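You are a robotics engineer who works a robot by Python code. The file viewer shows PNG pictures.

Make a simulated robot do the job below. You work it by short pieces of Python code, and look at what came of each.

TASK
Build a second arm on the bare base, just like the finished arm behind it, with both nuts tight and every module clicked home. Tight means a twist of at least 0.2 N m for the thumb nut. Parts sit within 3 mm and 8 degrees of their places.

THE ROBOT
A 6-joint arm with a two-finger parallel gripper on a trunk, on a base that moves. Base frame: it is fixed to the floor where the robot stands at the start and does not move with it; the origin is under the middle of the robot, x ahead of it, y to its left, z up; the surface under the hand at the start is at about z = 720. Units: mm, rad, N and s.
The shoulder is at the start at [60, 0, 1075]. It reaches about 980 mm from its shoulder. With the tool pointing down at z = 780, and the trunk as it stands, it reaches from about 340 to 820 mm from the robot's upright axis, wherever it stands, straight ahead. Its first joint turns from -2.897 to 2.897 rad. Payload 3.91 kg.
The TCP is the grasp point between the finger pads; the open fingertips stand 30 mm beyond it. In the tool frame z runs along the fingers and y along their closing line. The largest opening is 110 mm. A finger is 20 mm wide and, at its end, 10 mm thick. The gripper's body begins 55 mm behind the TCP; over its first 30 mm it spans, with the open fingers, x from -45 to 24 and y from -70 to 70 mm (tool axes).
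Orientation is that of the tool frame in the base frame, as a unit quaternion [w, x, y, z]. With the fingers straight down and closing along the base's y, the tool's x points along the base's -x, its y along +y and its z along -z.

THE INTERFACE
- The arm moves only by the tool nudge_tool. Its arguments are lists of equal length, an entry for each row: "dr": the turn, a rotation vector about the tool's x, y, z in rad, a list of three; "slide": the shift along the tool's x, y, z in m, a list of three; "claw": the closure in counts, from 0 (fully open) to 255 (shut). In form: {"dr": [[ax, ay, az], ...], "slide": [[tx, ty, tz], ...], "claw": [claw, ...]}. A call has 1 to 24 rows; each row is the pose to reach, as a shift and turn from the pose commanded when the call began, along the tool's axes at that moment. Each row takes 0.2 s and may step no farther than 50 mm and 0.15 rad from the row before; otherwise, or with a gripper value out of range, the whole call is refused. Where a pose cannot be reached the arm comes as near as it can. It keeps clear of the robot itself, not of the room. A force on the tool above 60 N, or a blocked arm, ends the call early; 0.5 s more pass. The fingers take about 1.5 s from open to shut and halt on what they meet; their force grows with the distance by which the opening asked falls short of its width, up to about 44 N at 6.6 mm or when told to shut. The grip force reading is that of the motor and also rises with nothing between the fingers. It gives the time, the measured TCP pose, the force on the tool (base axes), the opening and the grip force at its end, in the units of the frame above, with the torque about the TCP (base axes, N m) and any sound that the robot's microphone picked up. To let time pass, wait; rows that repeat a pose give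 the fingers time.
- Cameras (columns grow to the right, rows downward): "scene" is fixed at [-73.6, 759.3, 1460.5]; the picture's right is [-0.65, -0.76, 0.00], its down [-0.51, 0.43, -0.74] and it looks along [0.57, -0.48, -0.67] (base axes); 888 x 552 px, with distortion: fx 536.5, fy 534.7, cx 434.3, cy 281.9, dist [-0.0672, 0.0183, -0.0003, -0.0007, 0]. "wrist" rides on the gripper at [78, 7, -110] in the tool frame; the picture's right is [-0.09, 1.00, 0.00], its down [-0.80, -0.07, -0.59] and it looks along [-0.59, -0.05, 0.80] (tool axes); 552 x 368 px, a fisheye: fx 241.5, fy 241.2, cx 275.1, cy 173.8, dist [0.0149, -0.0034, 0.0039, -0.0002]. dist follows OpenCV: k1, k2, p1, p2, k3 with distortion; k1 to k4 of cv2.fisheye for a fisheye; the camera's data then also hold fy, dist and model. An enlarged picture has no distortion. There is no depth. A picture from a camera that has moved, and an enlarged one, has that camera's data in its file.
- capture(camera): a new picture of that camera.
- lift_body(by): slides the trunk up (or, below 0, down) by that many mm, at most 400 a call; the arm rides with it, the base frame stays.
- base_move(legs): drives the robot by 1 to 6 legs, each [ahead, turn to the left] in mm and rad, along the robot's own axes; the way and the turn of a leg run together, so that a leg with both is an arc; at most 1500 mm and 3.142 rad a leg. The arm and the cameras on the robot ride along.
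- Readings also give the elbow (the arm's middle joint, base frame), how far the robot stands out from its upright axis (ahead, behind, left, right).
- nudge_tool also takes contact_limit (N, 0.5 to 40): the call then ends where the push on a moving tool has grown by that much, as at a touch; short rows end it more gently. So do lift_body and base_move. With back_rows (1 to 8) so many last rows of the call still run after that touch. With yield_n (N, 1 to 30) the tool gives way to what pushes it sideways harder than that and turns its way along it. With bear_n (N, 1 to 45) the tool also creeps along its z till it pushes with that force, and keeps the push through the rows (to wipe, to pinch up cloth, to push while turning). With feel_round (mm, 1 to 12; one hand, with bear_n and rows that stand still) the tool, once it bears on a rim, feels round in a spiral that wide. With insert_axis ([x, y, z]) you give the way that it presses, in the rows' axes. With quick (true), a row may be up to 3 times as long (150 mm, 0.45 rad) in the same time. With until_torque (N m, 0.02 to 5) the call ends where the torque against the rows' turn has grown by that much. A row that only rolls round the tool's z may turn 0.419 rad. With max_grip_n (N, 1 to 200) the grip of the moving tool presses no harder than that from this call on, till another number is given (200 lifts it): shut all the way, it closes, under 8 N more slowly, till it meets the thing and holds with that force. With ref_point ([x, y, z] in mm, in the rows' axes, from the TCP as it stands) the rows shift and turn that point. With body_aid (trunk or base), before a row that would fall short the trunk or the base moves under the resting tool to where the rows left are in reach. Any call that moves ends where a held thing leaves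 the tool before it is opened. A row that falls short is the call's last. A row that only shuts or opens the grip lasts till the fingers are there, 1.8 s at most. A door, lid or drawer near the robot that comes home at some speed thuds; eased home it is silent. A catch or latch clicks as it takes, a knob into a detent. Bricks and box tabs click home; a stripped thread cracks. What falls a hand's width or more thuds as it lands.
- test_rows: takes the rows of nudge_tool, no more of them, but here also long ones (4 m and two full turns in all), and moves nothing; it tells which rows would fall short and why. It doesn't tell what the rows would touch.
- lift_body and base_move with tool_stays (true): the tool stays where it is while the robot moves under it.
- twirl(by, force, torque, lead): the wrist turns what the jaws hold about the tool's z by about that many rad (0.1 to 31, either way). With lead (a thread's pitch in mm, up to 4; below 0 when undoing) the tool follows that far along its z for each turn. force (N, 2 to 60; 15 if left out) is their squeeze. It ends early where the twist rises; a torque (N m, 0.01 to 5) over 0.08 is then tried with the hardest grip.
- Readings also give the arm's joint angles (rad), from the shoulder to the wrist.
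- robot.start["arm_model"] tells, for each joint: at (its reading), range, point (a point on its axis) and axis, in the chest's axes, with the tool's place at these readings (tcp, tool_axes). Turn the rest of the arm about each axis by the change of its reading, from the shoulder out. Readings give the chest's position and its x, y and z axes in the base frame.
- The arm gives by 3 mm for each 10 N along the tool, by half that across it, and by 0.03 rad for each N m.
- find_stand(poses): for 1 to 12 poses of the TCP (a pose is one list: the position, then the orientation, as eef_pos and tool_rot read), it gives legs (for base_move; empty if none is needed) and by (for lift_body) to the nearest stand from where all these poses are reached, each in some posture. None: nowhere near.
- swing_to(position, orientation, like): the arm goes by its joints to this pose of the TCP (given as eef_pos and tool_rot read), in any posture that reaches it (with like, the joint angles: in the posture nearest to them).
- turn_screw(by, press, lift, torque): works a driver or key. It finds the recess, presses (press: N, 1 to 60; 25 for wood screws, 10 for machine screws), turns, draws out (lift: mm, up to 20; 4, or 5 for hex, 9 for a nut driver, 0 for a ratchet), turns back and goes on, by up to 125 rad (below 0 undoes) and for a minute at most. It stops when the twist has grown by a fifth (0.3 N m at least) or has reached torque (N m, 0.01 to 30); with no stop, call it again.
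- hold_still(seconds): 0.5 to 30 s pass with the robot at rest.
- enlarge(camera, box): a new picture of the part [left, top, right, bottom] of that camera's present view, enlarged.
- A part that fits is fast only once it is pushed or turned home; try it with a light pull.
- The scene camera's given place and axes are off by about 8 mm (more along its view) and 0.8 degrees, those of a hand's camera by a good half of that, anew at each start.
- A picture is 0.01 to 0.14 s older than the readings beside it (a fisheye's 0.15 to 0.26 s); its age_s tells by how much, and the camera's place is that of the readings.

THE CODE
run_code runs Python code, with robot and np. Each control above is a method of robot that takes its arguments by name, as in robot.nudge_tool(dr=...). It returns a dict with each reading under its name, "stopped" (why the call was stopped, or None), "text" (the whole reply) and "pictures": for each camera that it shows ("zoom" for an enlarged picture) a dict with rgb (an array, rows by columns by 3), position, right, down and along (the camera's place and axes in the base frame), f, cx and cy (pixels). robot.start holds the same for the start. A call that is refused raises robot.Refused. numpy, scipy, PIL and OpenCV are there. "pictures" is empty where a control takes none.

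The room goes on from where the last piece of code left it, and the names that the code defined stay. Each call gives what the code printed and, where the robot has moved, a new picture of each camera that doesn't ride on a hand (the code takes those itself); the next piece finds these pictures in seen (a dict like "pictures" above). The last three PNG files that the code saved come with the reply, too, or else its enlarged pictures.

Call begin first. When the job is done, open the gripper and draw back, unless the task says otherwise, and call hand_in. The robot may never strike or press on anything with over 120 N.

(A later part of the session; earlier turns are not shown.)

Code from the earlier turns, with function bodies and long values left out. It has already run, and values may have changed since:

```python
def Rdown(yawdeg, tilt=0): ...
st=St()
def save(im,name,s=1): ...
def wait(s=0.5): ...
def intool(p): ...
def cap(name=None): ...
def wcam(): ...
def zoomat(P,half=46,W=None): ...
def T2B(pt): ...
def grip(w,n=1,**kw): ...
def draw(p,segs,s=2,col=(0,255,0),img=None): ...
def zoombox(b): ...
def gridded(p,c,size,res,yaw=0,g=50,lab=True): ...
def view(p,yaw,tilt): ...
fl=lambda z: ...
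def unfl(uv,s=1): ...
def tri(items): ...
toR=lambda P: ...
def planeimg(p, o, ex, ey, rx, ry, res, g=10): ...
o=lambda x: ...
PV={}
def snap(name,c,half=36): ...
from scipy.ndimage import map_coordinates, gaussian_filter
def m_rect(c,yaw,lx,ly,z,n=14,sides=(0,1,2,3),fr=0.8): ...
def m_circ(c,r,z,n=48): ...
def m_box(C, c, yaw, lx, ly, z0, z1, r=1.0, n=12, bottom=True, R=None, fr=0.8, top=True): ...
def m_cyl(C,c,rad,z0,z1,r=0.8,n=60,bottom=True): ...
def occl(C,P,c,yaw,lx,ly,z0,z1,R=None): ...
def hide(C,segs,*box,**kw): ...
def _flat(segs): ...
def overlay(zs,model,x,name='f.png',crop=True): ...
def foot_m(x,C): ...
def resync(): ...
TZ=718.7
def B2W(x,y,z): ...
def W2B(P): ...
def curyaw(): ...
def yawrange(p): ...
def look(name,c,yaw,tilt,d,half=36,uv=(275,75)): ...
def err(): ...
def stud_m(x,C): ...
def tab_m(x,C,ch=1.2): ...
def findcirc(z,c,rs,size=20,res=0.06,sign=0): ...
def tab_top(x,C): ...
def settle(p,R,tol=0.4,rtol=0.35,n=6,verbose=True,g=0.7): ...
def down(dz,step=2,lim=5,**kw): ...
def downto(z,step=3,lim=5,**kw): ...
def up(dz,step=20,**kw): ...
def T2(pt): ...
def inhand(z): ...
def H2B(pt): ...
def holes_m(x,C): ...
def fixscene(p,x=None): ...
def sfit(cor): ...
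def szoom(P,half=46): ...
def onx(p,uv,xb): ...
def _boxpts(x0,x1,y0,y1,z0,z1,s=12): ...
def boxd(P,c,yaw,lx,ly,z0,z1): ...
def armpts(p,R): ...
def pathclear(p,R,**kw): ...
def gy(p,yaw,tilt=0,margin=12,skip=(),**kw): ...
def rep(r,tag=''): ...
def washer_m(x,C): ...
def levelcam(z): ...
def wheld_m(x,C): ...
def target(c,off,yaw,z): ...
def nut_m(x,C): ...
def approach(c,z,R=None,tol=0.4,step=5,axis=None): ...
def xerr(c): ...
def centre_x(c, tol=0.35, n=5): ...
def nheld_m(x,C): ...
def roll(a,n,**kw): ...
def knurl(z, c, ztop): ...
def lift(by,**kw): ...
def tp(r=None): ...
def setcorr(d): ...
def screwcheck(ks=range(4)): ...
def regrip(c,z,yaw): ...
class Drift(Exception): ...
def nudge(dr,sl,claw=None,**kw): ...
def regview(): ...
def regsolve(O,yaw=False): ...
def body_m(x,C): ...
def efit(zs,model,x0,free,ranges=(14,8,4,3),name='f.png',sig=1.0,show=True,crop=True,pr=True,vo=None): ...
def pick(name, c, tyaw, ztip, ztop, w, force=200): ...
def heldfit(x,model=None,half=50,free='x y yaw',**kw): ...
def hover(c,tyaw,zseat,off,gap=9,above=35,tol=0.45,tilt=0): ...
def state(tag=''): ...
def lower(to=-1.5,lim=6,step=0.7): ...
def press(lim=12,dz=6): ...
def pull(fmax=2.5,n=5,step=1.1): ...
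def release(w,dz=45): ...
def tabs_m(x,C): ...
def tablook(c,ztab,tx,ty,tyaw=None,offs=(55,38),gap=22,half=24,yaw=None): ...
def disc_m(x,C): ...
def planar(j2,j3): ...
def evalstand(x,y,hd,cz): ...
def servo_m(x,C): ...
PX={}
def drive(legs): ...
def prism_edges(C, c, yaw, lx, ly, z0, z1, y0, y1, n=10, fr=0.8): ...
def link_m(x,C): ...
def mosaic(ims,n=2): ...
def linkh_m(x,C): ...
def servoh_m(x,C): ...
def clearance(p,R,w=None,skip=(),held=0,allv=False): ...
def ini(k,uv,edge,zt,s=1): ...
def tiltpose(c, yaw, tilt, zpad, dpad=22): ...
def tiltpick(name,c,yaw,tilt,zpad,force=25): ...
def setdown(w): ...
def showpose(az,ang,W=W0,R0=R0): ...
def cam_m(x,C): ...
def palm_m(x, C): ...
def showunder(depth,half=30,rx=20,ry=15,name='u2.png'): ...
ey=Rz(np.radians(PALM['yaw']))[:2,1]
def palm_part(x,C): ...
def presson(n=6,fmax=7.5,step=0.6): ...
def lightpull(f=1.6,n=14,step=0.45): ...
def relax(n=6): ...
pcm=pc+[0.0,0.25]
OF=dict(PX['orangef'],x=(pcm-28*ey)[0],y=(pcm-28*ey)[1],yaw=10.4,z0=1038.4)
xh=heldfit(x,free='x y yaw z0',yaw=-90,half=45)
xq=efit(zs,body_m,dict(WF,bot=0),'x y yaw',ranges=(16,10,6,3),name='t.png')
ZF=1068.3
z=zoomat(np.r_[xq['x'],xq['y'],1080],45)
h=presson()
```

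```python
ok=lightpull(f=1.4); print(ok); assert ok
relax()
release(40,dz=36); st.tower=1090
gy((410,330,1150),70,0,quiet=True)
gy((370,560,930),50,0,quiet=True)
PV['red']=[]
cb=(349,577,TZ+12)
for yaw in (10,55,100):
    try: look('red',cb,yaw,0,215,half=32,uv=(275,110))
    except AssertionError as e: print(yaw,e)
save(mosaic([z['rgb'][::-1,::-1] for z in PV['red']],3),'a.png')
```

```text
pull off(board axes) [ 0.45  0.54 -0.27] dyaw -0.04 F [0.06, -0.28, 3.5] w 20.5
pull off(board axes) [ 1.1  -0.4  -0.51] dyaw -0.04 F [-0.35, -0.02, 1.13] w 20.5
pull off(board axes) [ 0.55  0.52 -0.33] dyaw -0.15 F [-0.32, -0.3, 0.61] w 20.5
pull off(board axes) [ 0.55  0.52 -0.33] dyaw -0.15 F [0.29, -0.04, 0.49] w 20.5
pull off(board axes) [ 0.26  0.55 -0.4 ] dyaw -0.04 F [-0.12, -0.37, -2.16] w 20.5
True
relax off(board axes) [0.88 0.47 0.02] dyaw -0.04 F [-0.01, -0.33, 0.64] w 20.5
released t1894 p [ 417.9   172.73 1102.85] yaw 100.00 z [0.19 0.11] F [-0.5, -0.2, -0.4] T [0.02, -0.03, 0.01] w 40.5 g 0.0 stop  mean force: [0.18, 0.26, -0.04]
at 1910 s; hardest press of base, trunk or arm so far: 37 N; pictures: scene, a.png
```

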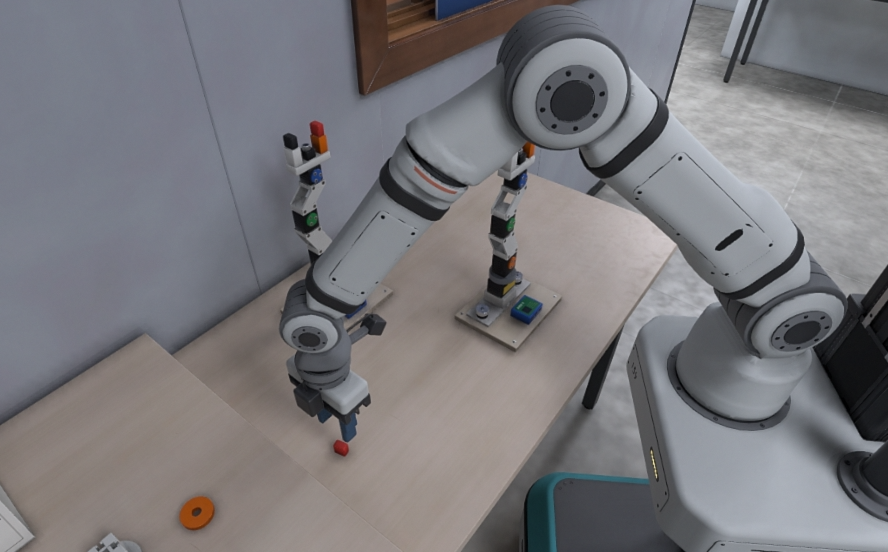

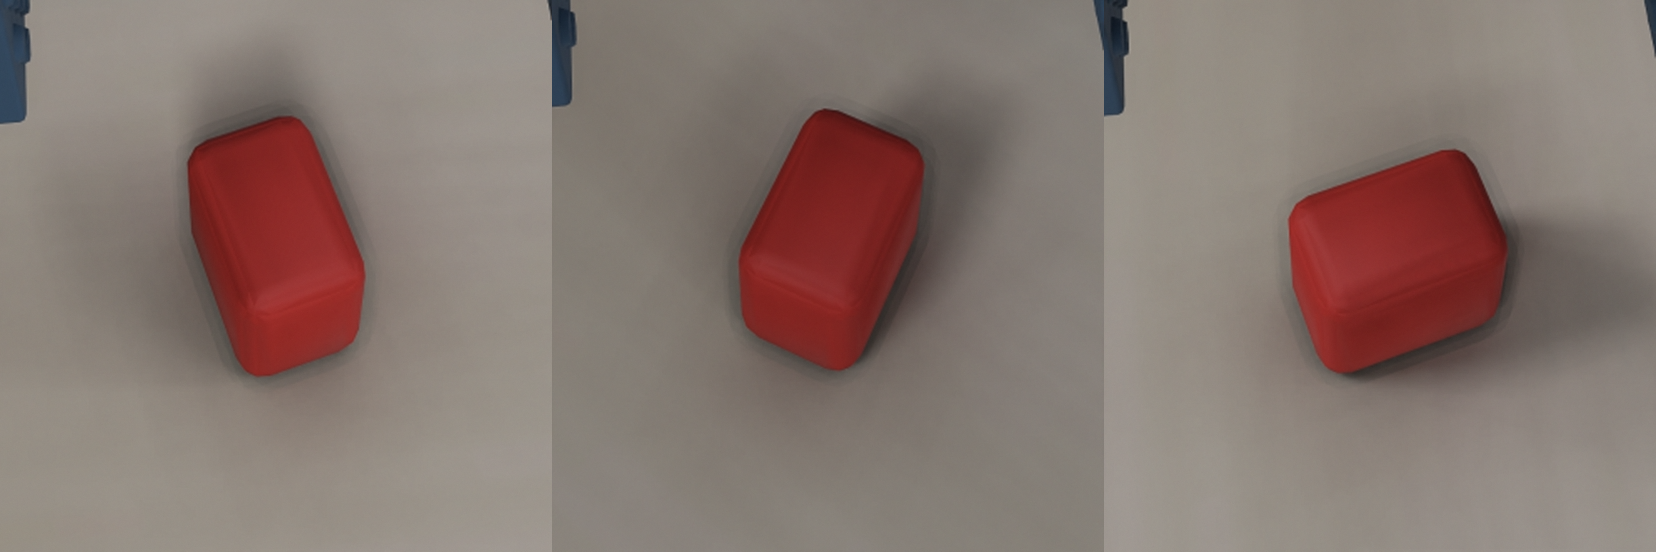

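```python
x=dict(PX['blacktip'],x=349,y=577,yaw=26)
x=efit(PV['red'],body_m,x,'x y yaw',ranges=(30,20,12,6,3),name='g.png',show=False)
x=efit(PV['red'],body_m,x,'x y yaw lx ly h',ranges=(6,4,3),name='g.png')
for yw in (x['yaw']+90,x['yaw']-90,x['yaw']):
    print(yw,clearance(np.array([x['x'],x['y'],TZ+34.5]),Rdown(yw),w=42,skip=['table','red'],allv=True))
```

```text
{'x': 351.39, 'y': 578.12, 'yaw': 25.08, 'lx': 20.99, 'ly': 13.99, 'z0': 718.7, 'h': 20.31, 'r': 2.4} med px 0.44 n 216 off [-0.08  0.52 -0.6  -0.58  0.67  0.06]
{'x': 351.32, 'y': 578.04, 'yaw': 24.89, 'lx': 20.7, 'ly': 13.72, 'z0': 718.7, 'h': 20.79, 'r': 2.4} med px 0.24 n 216 off [-0.    0.49 -0.54 -0.61  0.55  0.12]
114.8896868242962 {'table2': 25, 'refbase': 172, 'ref': 220, 'tower': 238}
-65.1103131757038 {'table2': 33, 'refbase': 178, 'tower': 238, 'ref': 244}
24.889686824296206 {'table2': 8, 'refbase': 169, 'ref': 238, 'tower': 238}
at 1910 s; hardest press of base, trunk or arm so far: 37 N; pictures: g.png
```

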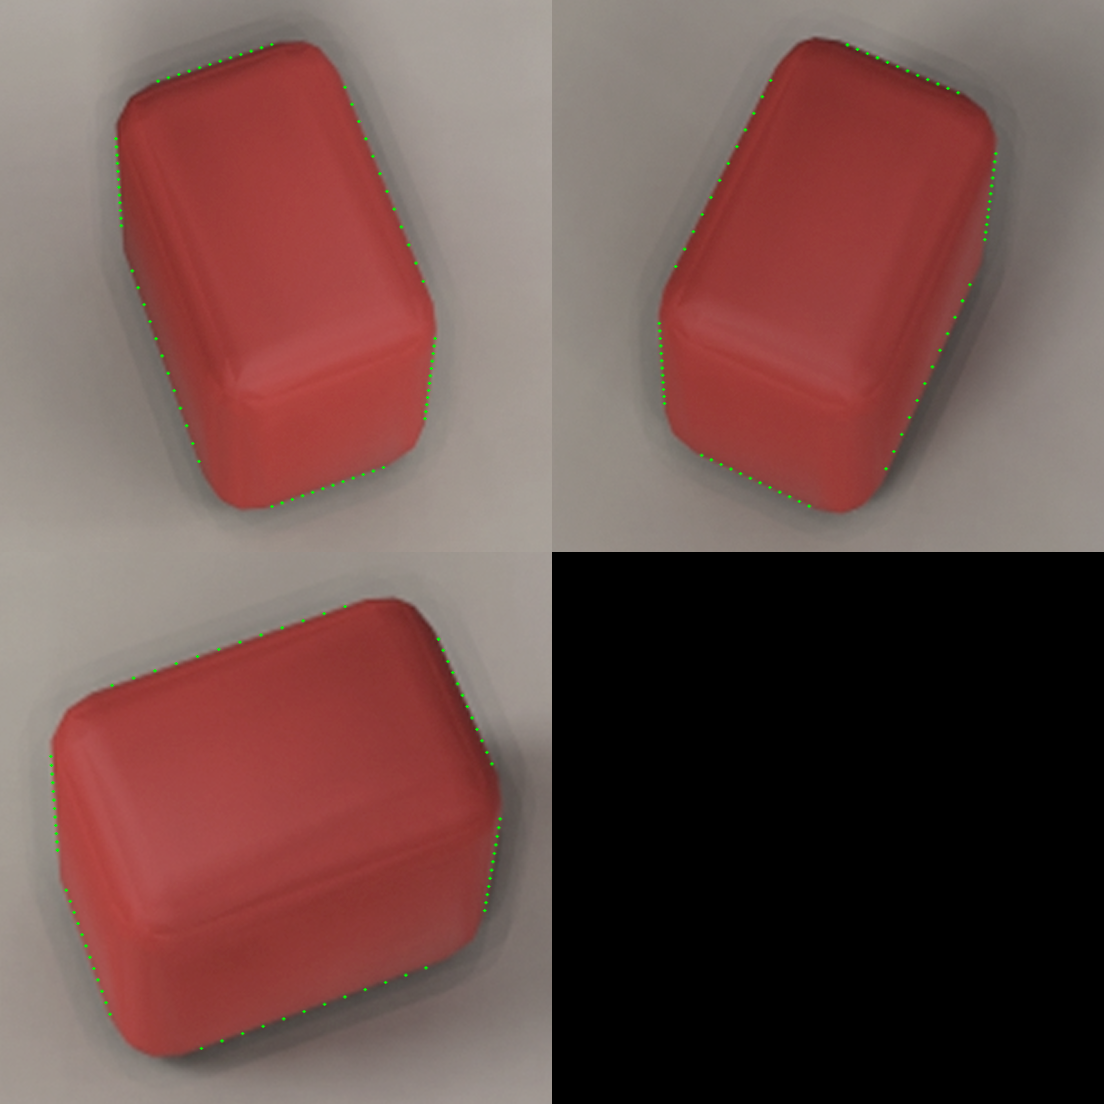

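```python
x=dict(x,lx=21,ly=14,h=20.3); PX['red']=x
pick('red',(x['x'],x['y']),x['yaw']+90,TZ+4.5,TZ+21,42,force=35)
xh=heldfit(x,free='x y yaw z0',yaw=-90,half=45)
st.held=(st.held-xh['z0'])/2-0.4; print(st.held)
gy((360,520,950),100.4,0,quiet=True)
gy((410,320,1150),100.4,0,quiet=True)
zs=[]
for o_,dz in ((45,14),(30,14)):
    gy(np.r_[pcm+(-28+o_)*ey,1090+dz+st.held],100.4,0,quiet=True,margin=8,step=25); wait(0.6); zs.append(zoomat(np.r_[pcm-28*ey,1072],40))
xq=efit(zs,body_m,dict(OF,bot=0),'x y yaw',ranges=(16,10,6,3),name='t.png'); print('seen off',xq['x']-OF['x'],xq['y']-OF['y'])
```

```text
clear at grip (np.float64(24.944490786058935), 'table2')
centred 0 [-0.23 -0.53]
grip t1918 p [350.67 578.25 752.5 ] yaw 115.25 z [ 0.35 -0.19] F [0.2, 0.1, -1.6] T [-0.01, 0.0, 0.0] w 20.7 g 34.2 stop  mean force: [0.09, -0.19, 0.09]
 t1919 p [350.67 578.23 752.47] yaw 115.25 z [ 0.35 -0.19] F [-0.2, 0.7, -0.1] T [0.0, 0.0, -0.01] w 20.7 g 33.7 stop  mean force: [0.03, -0.27, 0.26]
lifted t1922 p [350.18 577.68 805.9 ] yaw 115.12 z [ 0.31 -0.23] F [0.5, -0.7, -0.2] T [0.01, 0.02, 0.02] w 20.7 g 33.6 stop  mean force: [-0.37, -0.37, 0.03]
{'x': 0.21, 'y': 0.0, 'yaw': -89.71, 'lx': 21.0, 'ly': 14.0, 'z0': -32.69, 'h': 20.3, 'r': 2.4, 'w': 21.7} med px 0.01 n 24 off []
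32.83313708520287
{'x': 427.41, 'y': 118.04, 'yaw': 11.0, 'lx': 22.1, 'ly': 17.0, 'z0': 1038.4, 'h': 30.0, 'r': 1.5, 'tx': 14.1, 'ty': 7.0, 'th': 17.0, 'bot': 0.0} med px 0.24 n 205 off [ 0.13 -0.28 -0.13  0.28]
seen off -0.2215121793428807 -0.029923620183680555
at 1930 s; hardest press of base, trunk or arm so far: 37 N; pictures: scene, f.png, t.png
```

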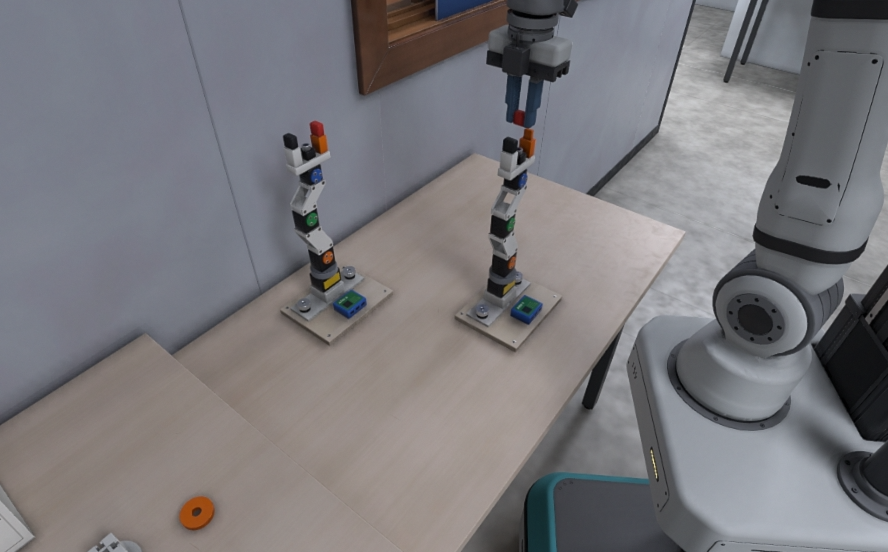

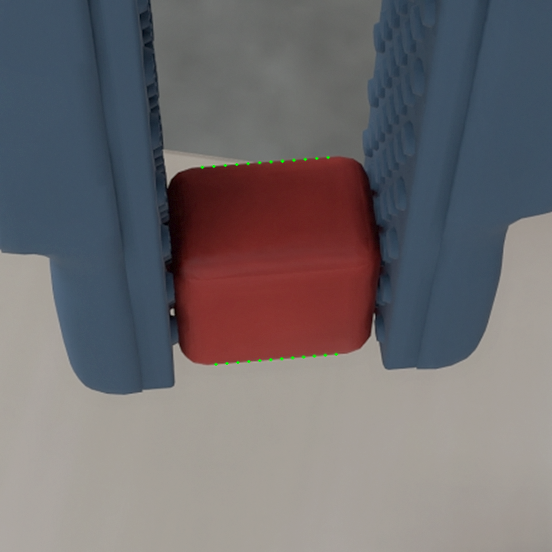

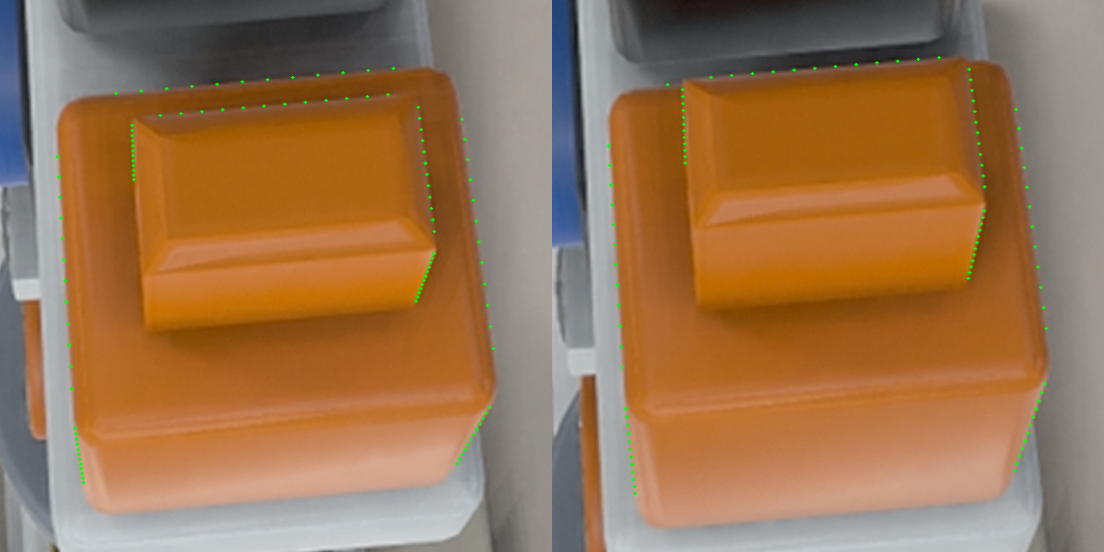

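```python
hover((xq['x']+0.05,xq['y']+0.2),100.35,ZF,(xh['x'],0),gap=21,above=14,tol=0.4)
r=downto(st.tg[2]+10,step=0.7,lim=4); wait(0.5); state('half')
if not r['stopped']:
    r=downto(st.tg[2]-1.5,step=0.7,lim=6); h='heard' in r['text']; r2=wait(0.5); h=h or 'heard' in r2['text']; state('lower')
    if not h and not r['stopped']: h=presson()
    print('snap',h)
```

```text
settled 5 [-0.01 -0.38 -1.09] [-0.26  0.05 -0.16]
goto t1943 p [ 427.96  117.93 1111.75] yaw 100.45 z [-0.06  0.27] F [0.9, 0.9, -0.9] T [0.03, 0.0, -0.01] w 20.7 g 34.2 stop  
half off(board axes) [ 0.44 -0.19 10.62] dyaw 0.10 F [0.24, -0.44, 0.12] w 20.7
goto t1948 p [ 427.86  117.36 1101.23] yaw 100.52 z [-0.07  0.11] F [0.4, 0.5, 2.0] T [-0.04, 0.03, -0.01] w 20.7 g 34.0 stop  heard: snap
lower off(board axes) [ 0.23 -0.73  0.09] dyaw 0.17 F [-0.26, -0.69, 1.47] w 20.7
snap True
at 1948 s; hardest press of base, trunk or arm so far: 37 N; pictures: scene
```

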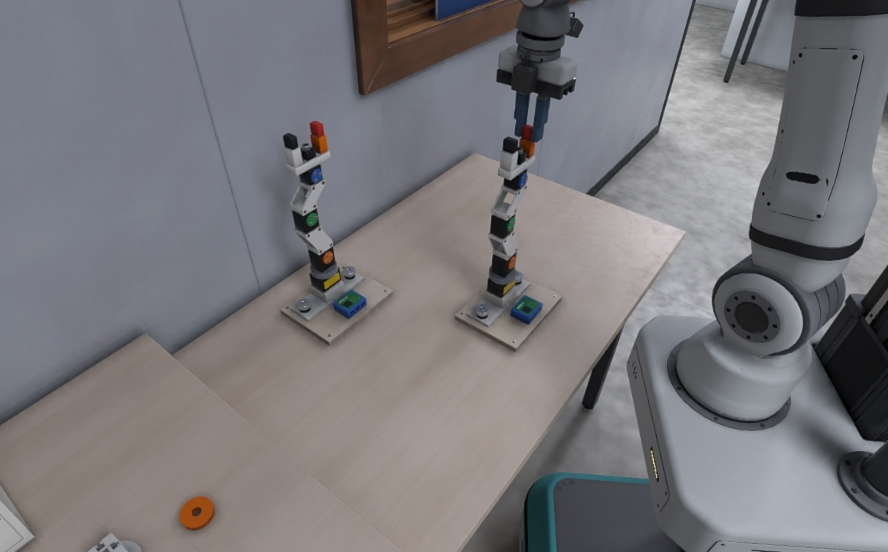

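```python
ok=lightpull(f=1.4); print(ok); assert ok
relax()
release(40,dz=50)
gy((400,60,1180),20,0,quiet=True); wait(0.6)
RB=np.array([656.79,402.0,0]); NB=B2W(23.5,0,0)
ims=[]
for zc_,hf in ((1050,42),(940,42),(850,42),(765,48)):
    for B_ in (RB,NB):
        z=szoom(np.r_[B_[:2],zc_],half=hf); ims.append(z['rgb'])
save(mosaic(ims[:4],2),'a.png'); save(mosaic(ims[4:],2),'b.png')
```

```text
pull off(board axes) [ 0.23 -0.73  0.09] dyaw 0.17 F [0.04, -0.09, 1.49] w 20.7
pull off(board axes) [ 0.28 -0.55  0.1 ] dyaw 0.14 F [-0.13, -0.22, 1.55] w 20.7
pull off(board axes) [ 0.28 -0.55  0.1 ] dyaw 0.14 F [0.06, -0.25, 1.84] w 20.7
pull off(board axes) [-0.26 -0.39 -0.64] dyaw 0.14 F [-0.56, -0.24, 0.79] w 20.7
pull off(board axes) [-0.3  -0.45  0.17] dyaw 0.17 F [0.12, 0.09, -1.9] w 20.7
True
relax off(board axes) [ 0.58 -0.62  0.05] dyaw 0.14 F [-0.37, 0.04, -0.26] w 20.7
released t1955 p [ 427.52  117.59 1100.49] yaw 100.49 z [-0.13  0.17] F [0.0, 0.6, -1.1] T [-0.01, 0.02, -0.02] w 40.3 g 0.1 stop  mean force: [-0.25, 0.19, -0.15]
at 1962 s; hardest press of base, trunk or arm so far: 37 N; pictures: scene, a.png, b.png
```

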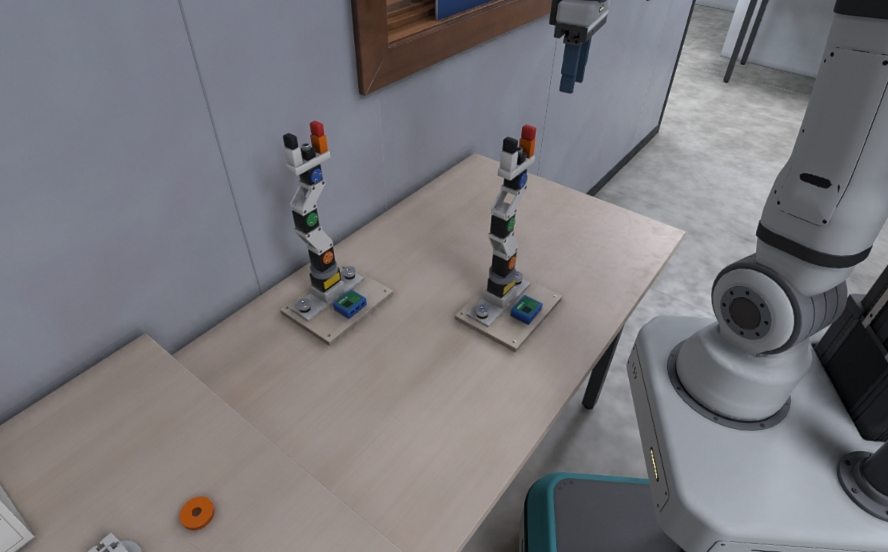

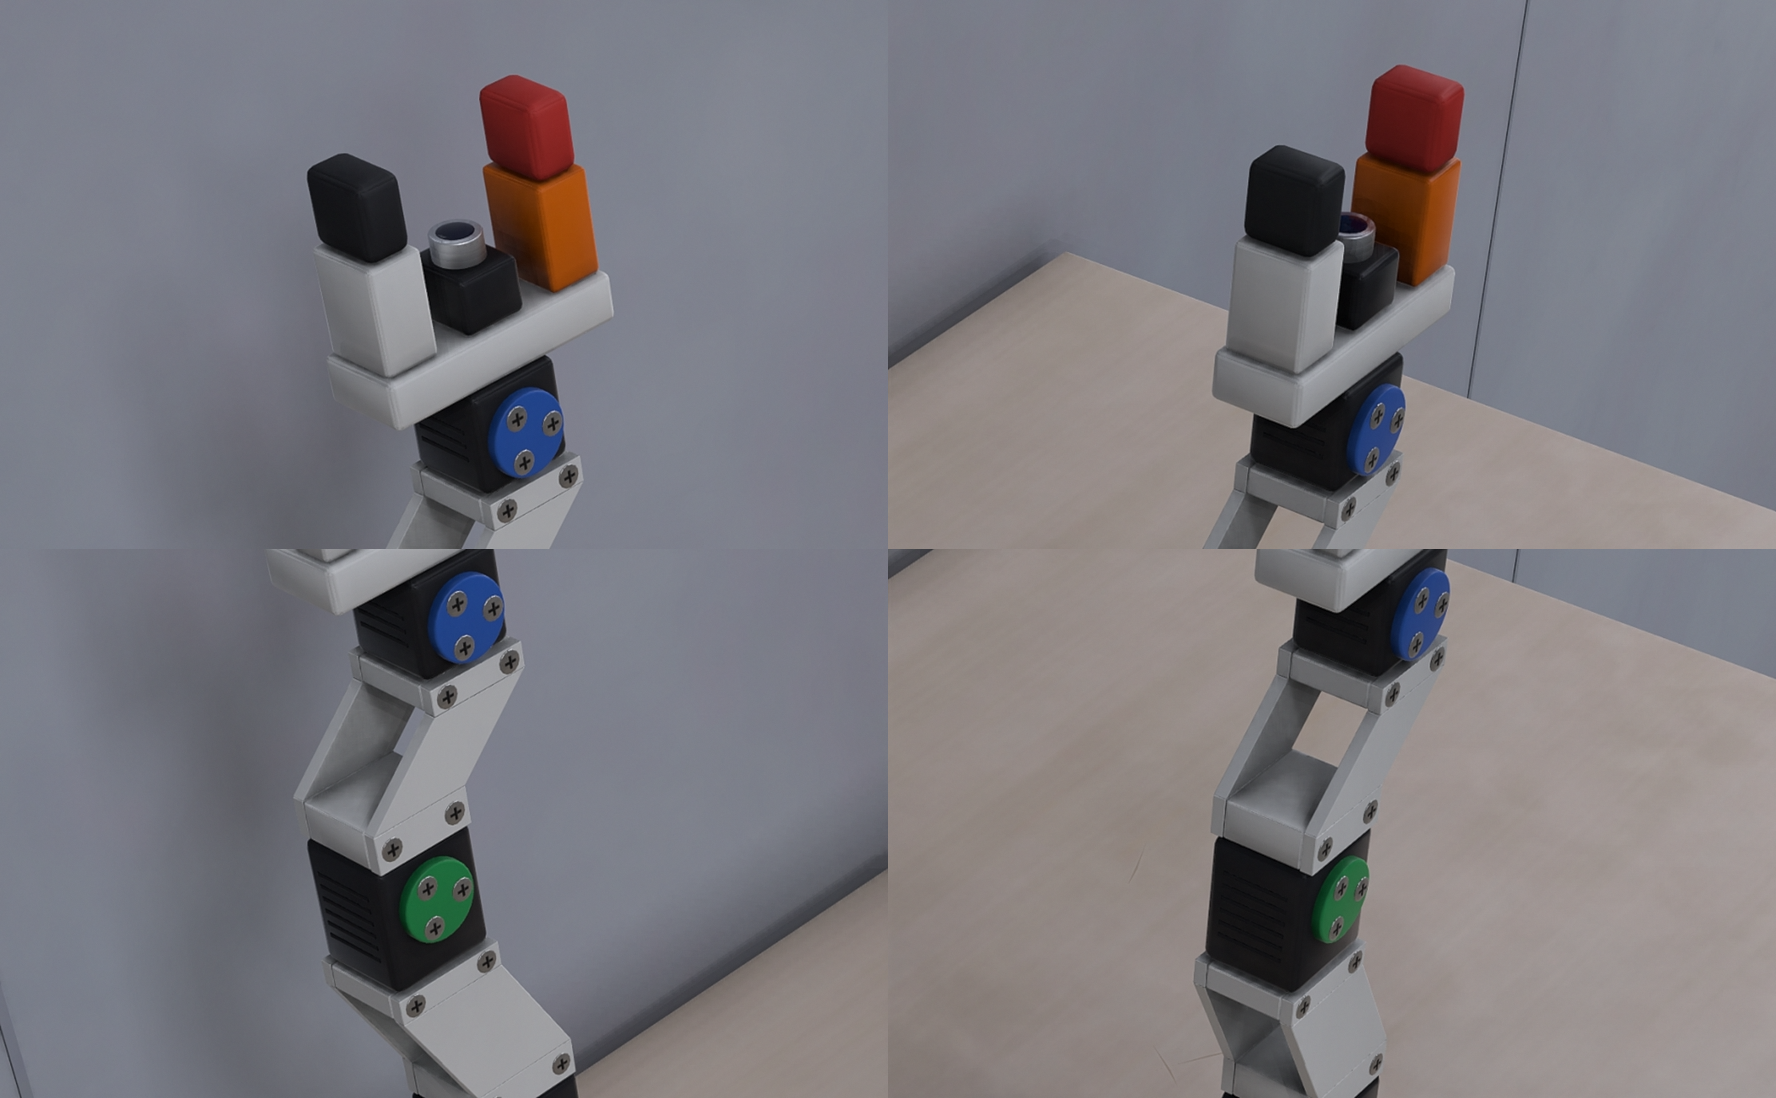

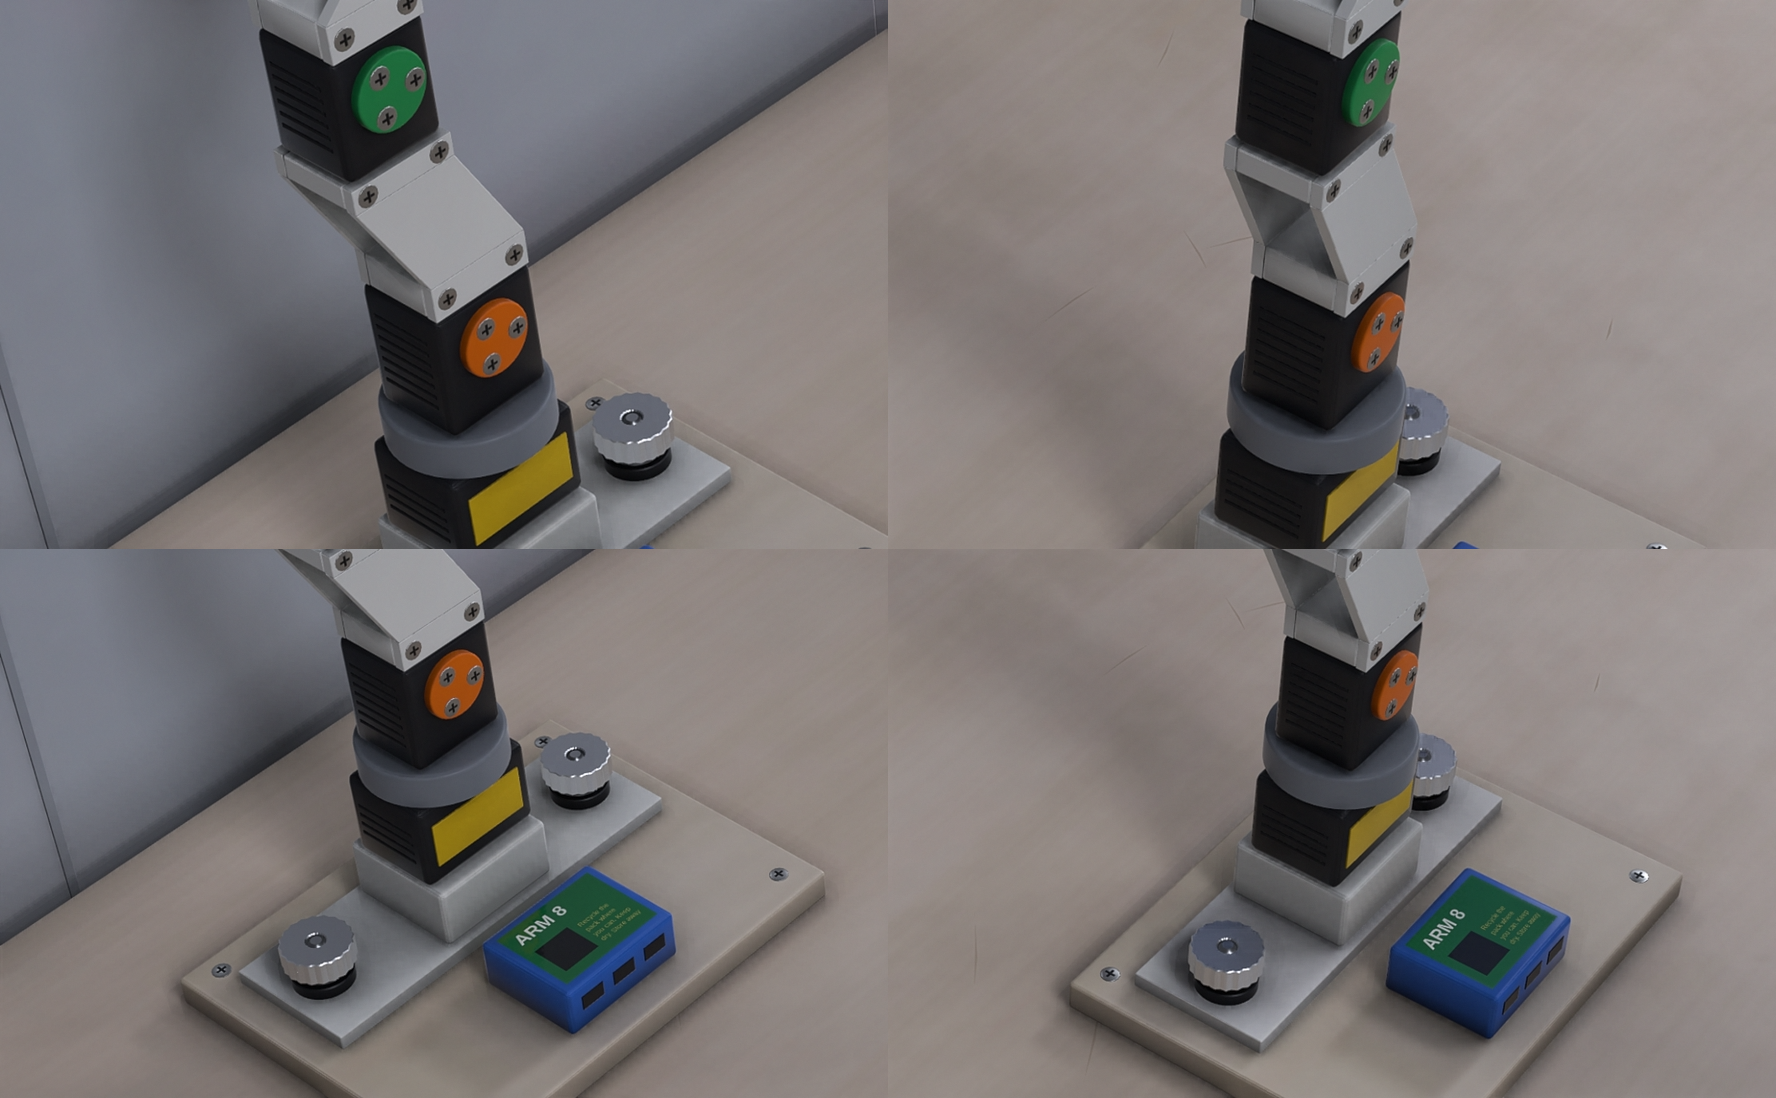

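```python
grip(110); wait(0.5)
gy((330,-90,1200),0,0,quiet=True); r=wait(1.0); rep(r); print(clearance(st.p,st.R,allv=True))
s1=robot.capture(camera='scene')['pictures']['scene']['rgb']; s0=robot.start['pictures']['scene']['rgb']
a=gaussian_filter(s0.astype(float),(1,1,0)); b=gaussian_filter(s1.astype(float),(1,1,0))
d=np.clip(np.abs(a/a.mean()-b/b.mean()).max(2)*600,0,255).astype(np.uint8)
save(mosaic([s0,s1,np.dstack([d]*3)],2),'a.png')
print([l for l in r['text'].split('\n') if 'hardest' in l or 'stops' in l])
```

```text
t1967 p [ 328.68  -89.68 1199.52] yaw 0.30 z [ 0.07 -0.05] F [-0.2, 0.0, 0.3] T [0.03, 0.03, 0.0] w 109.8 g 0.1 stop  mean force: [-0.1, -0.26, -0.04]
{'tower': 170, 'table': 250, 'board': 358, 'table2': 440}
['hardest press of base, trunk or arm so far: 37 N', 'stops so far: 1']
at 1967 s; hardest press of base, trunk or arm so far: 37 N; pictures: scene, a.png
```

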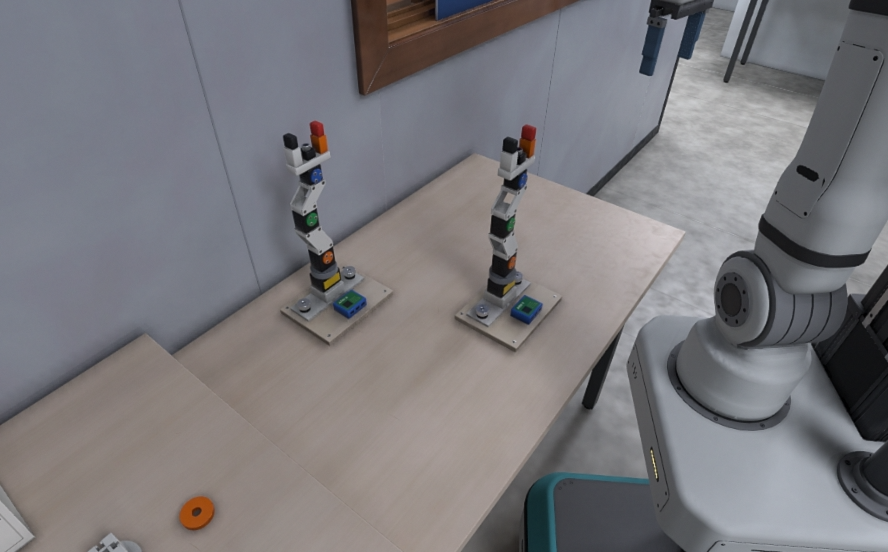

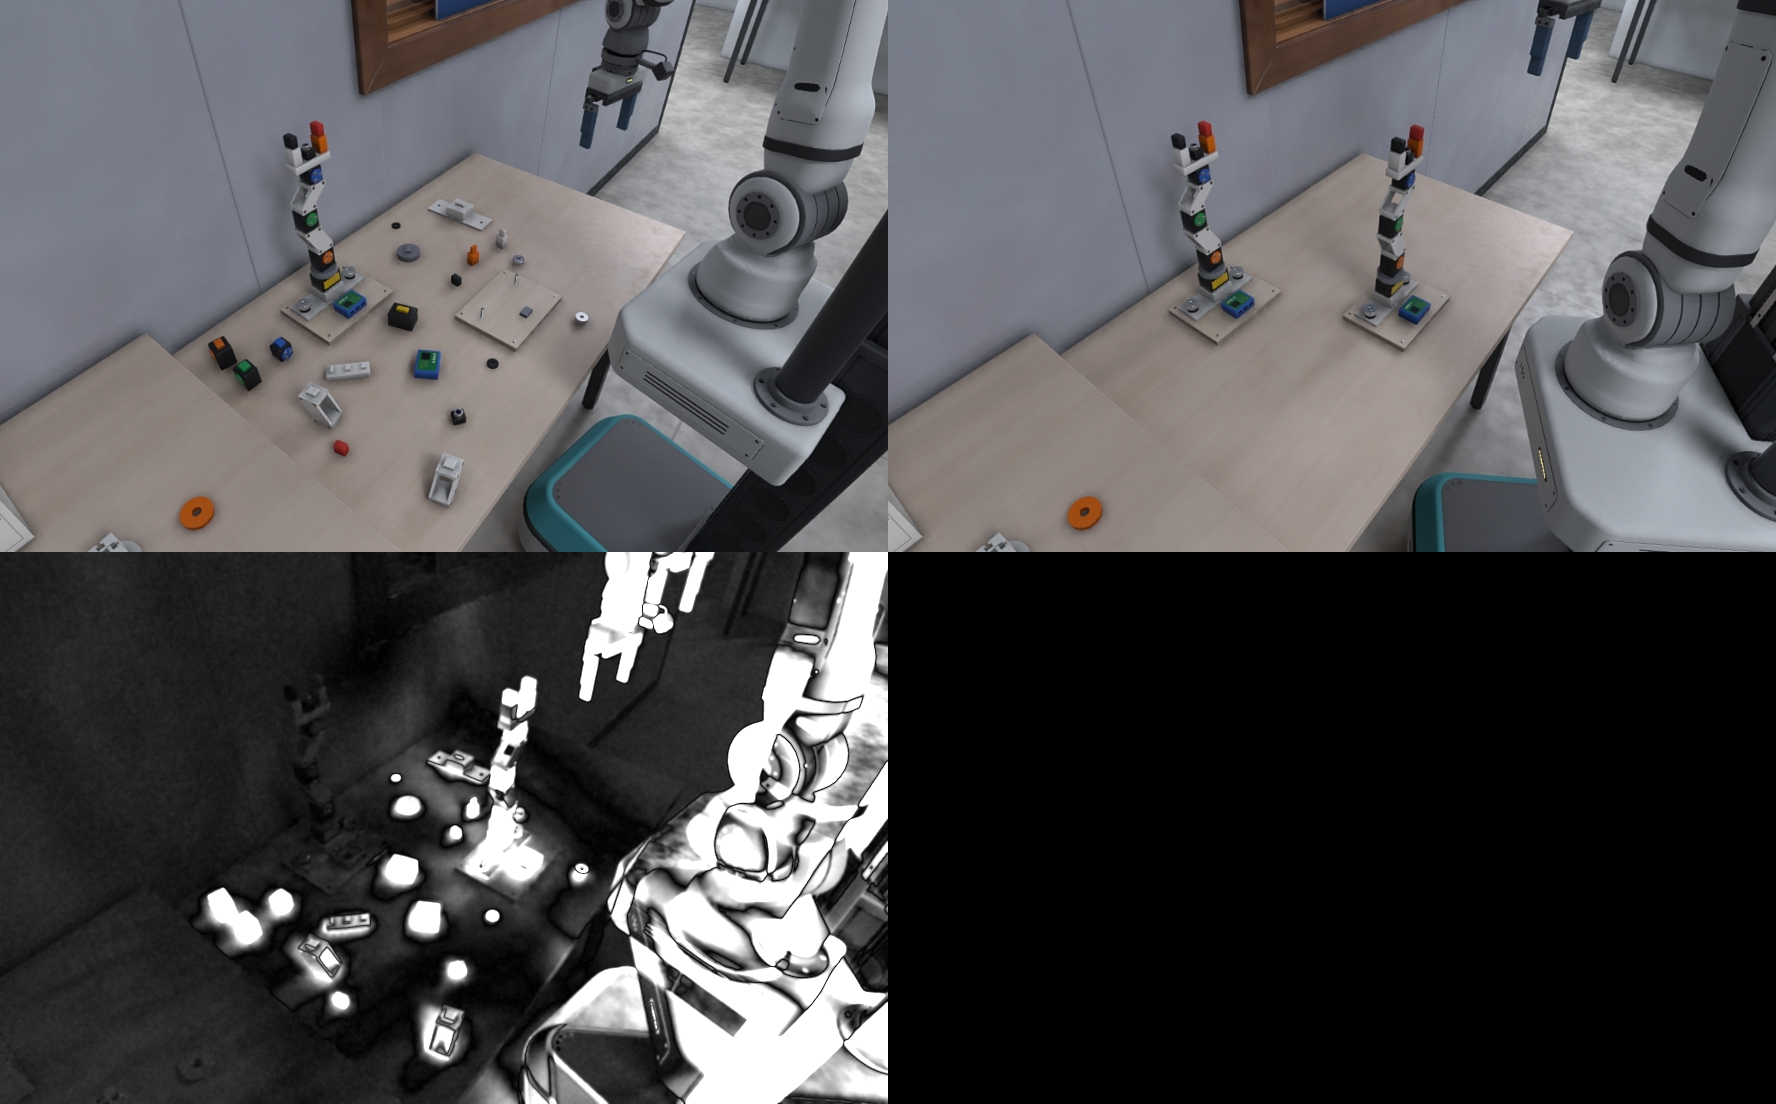

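Request:
hand_in()

```text
Handed in.
```

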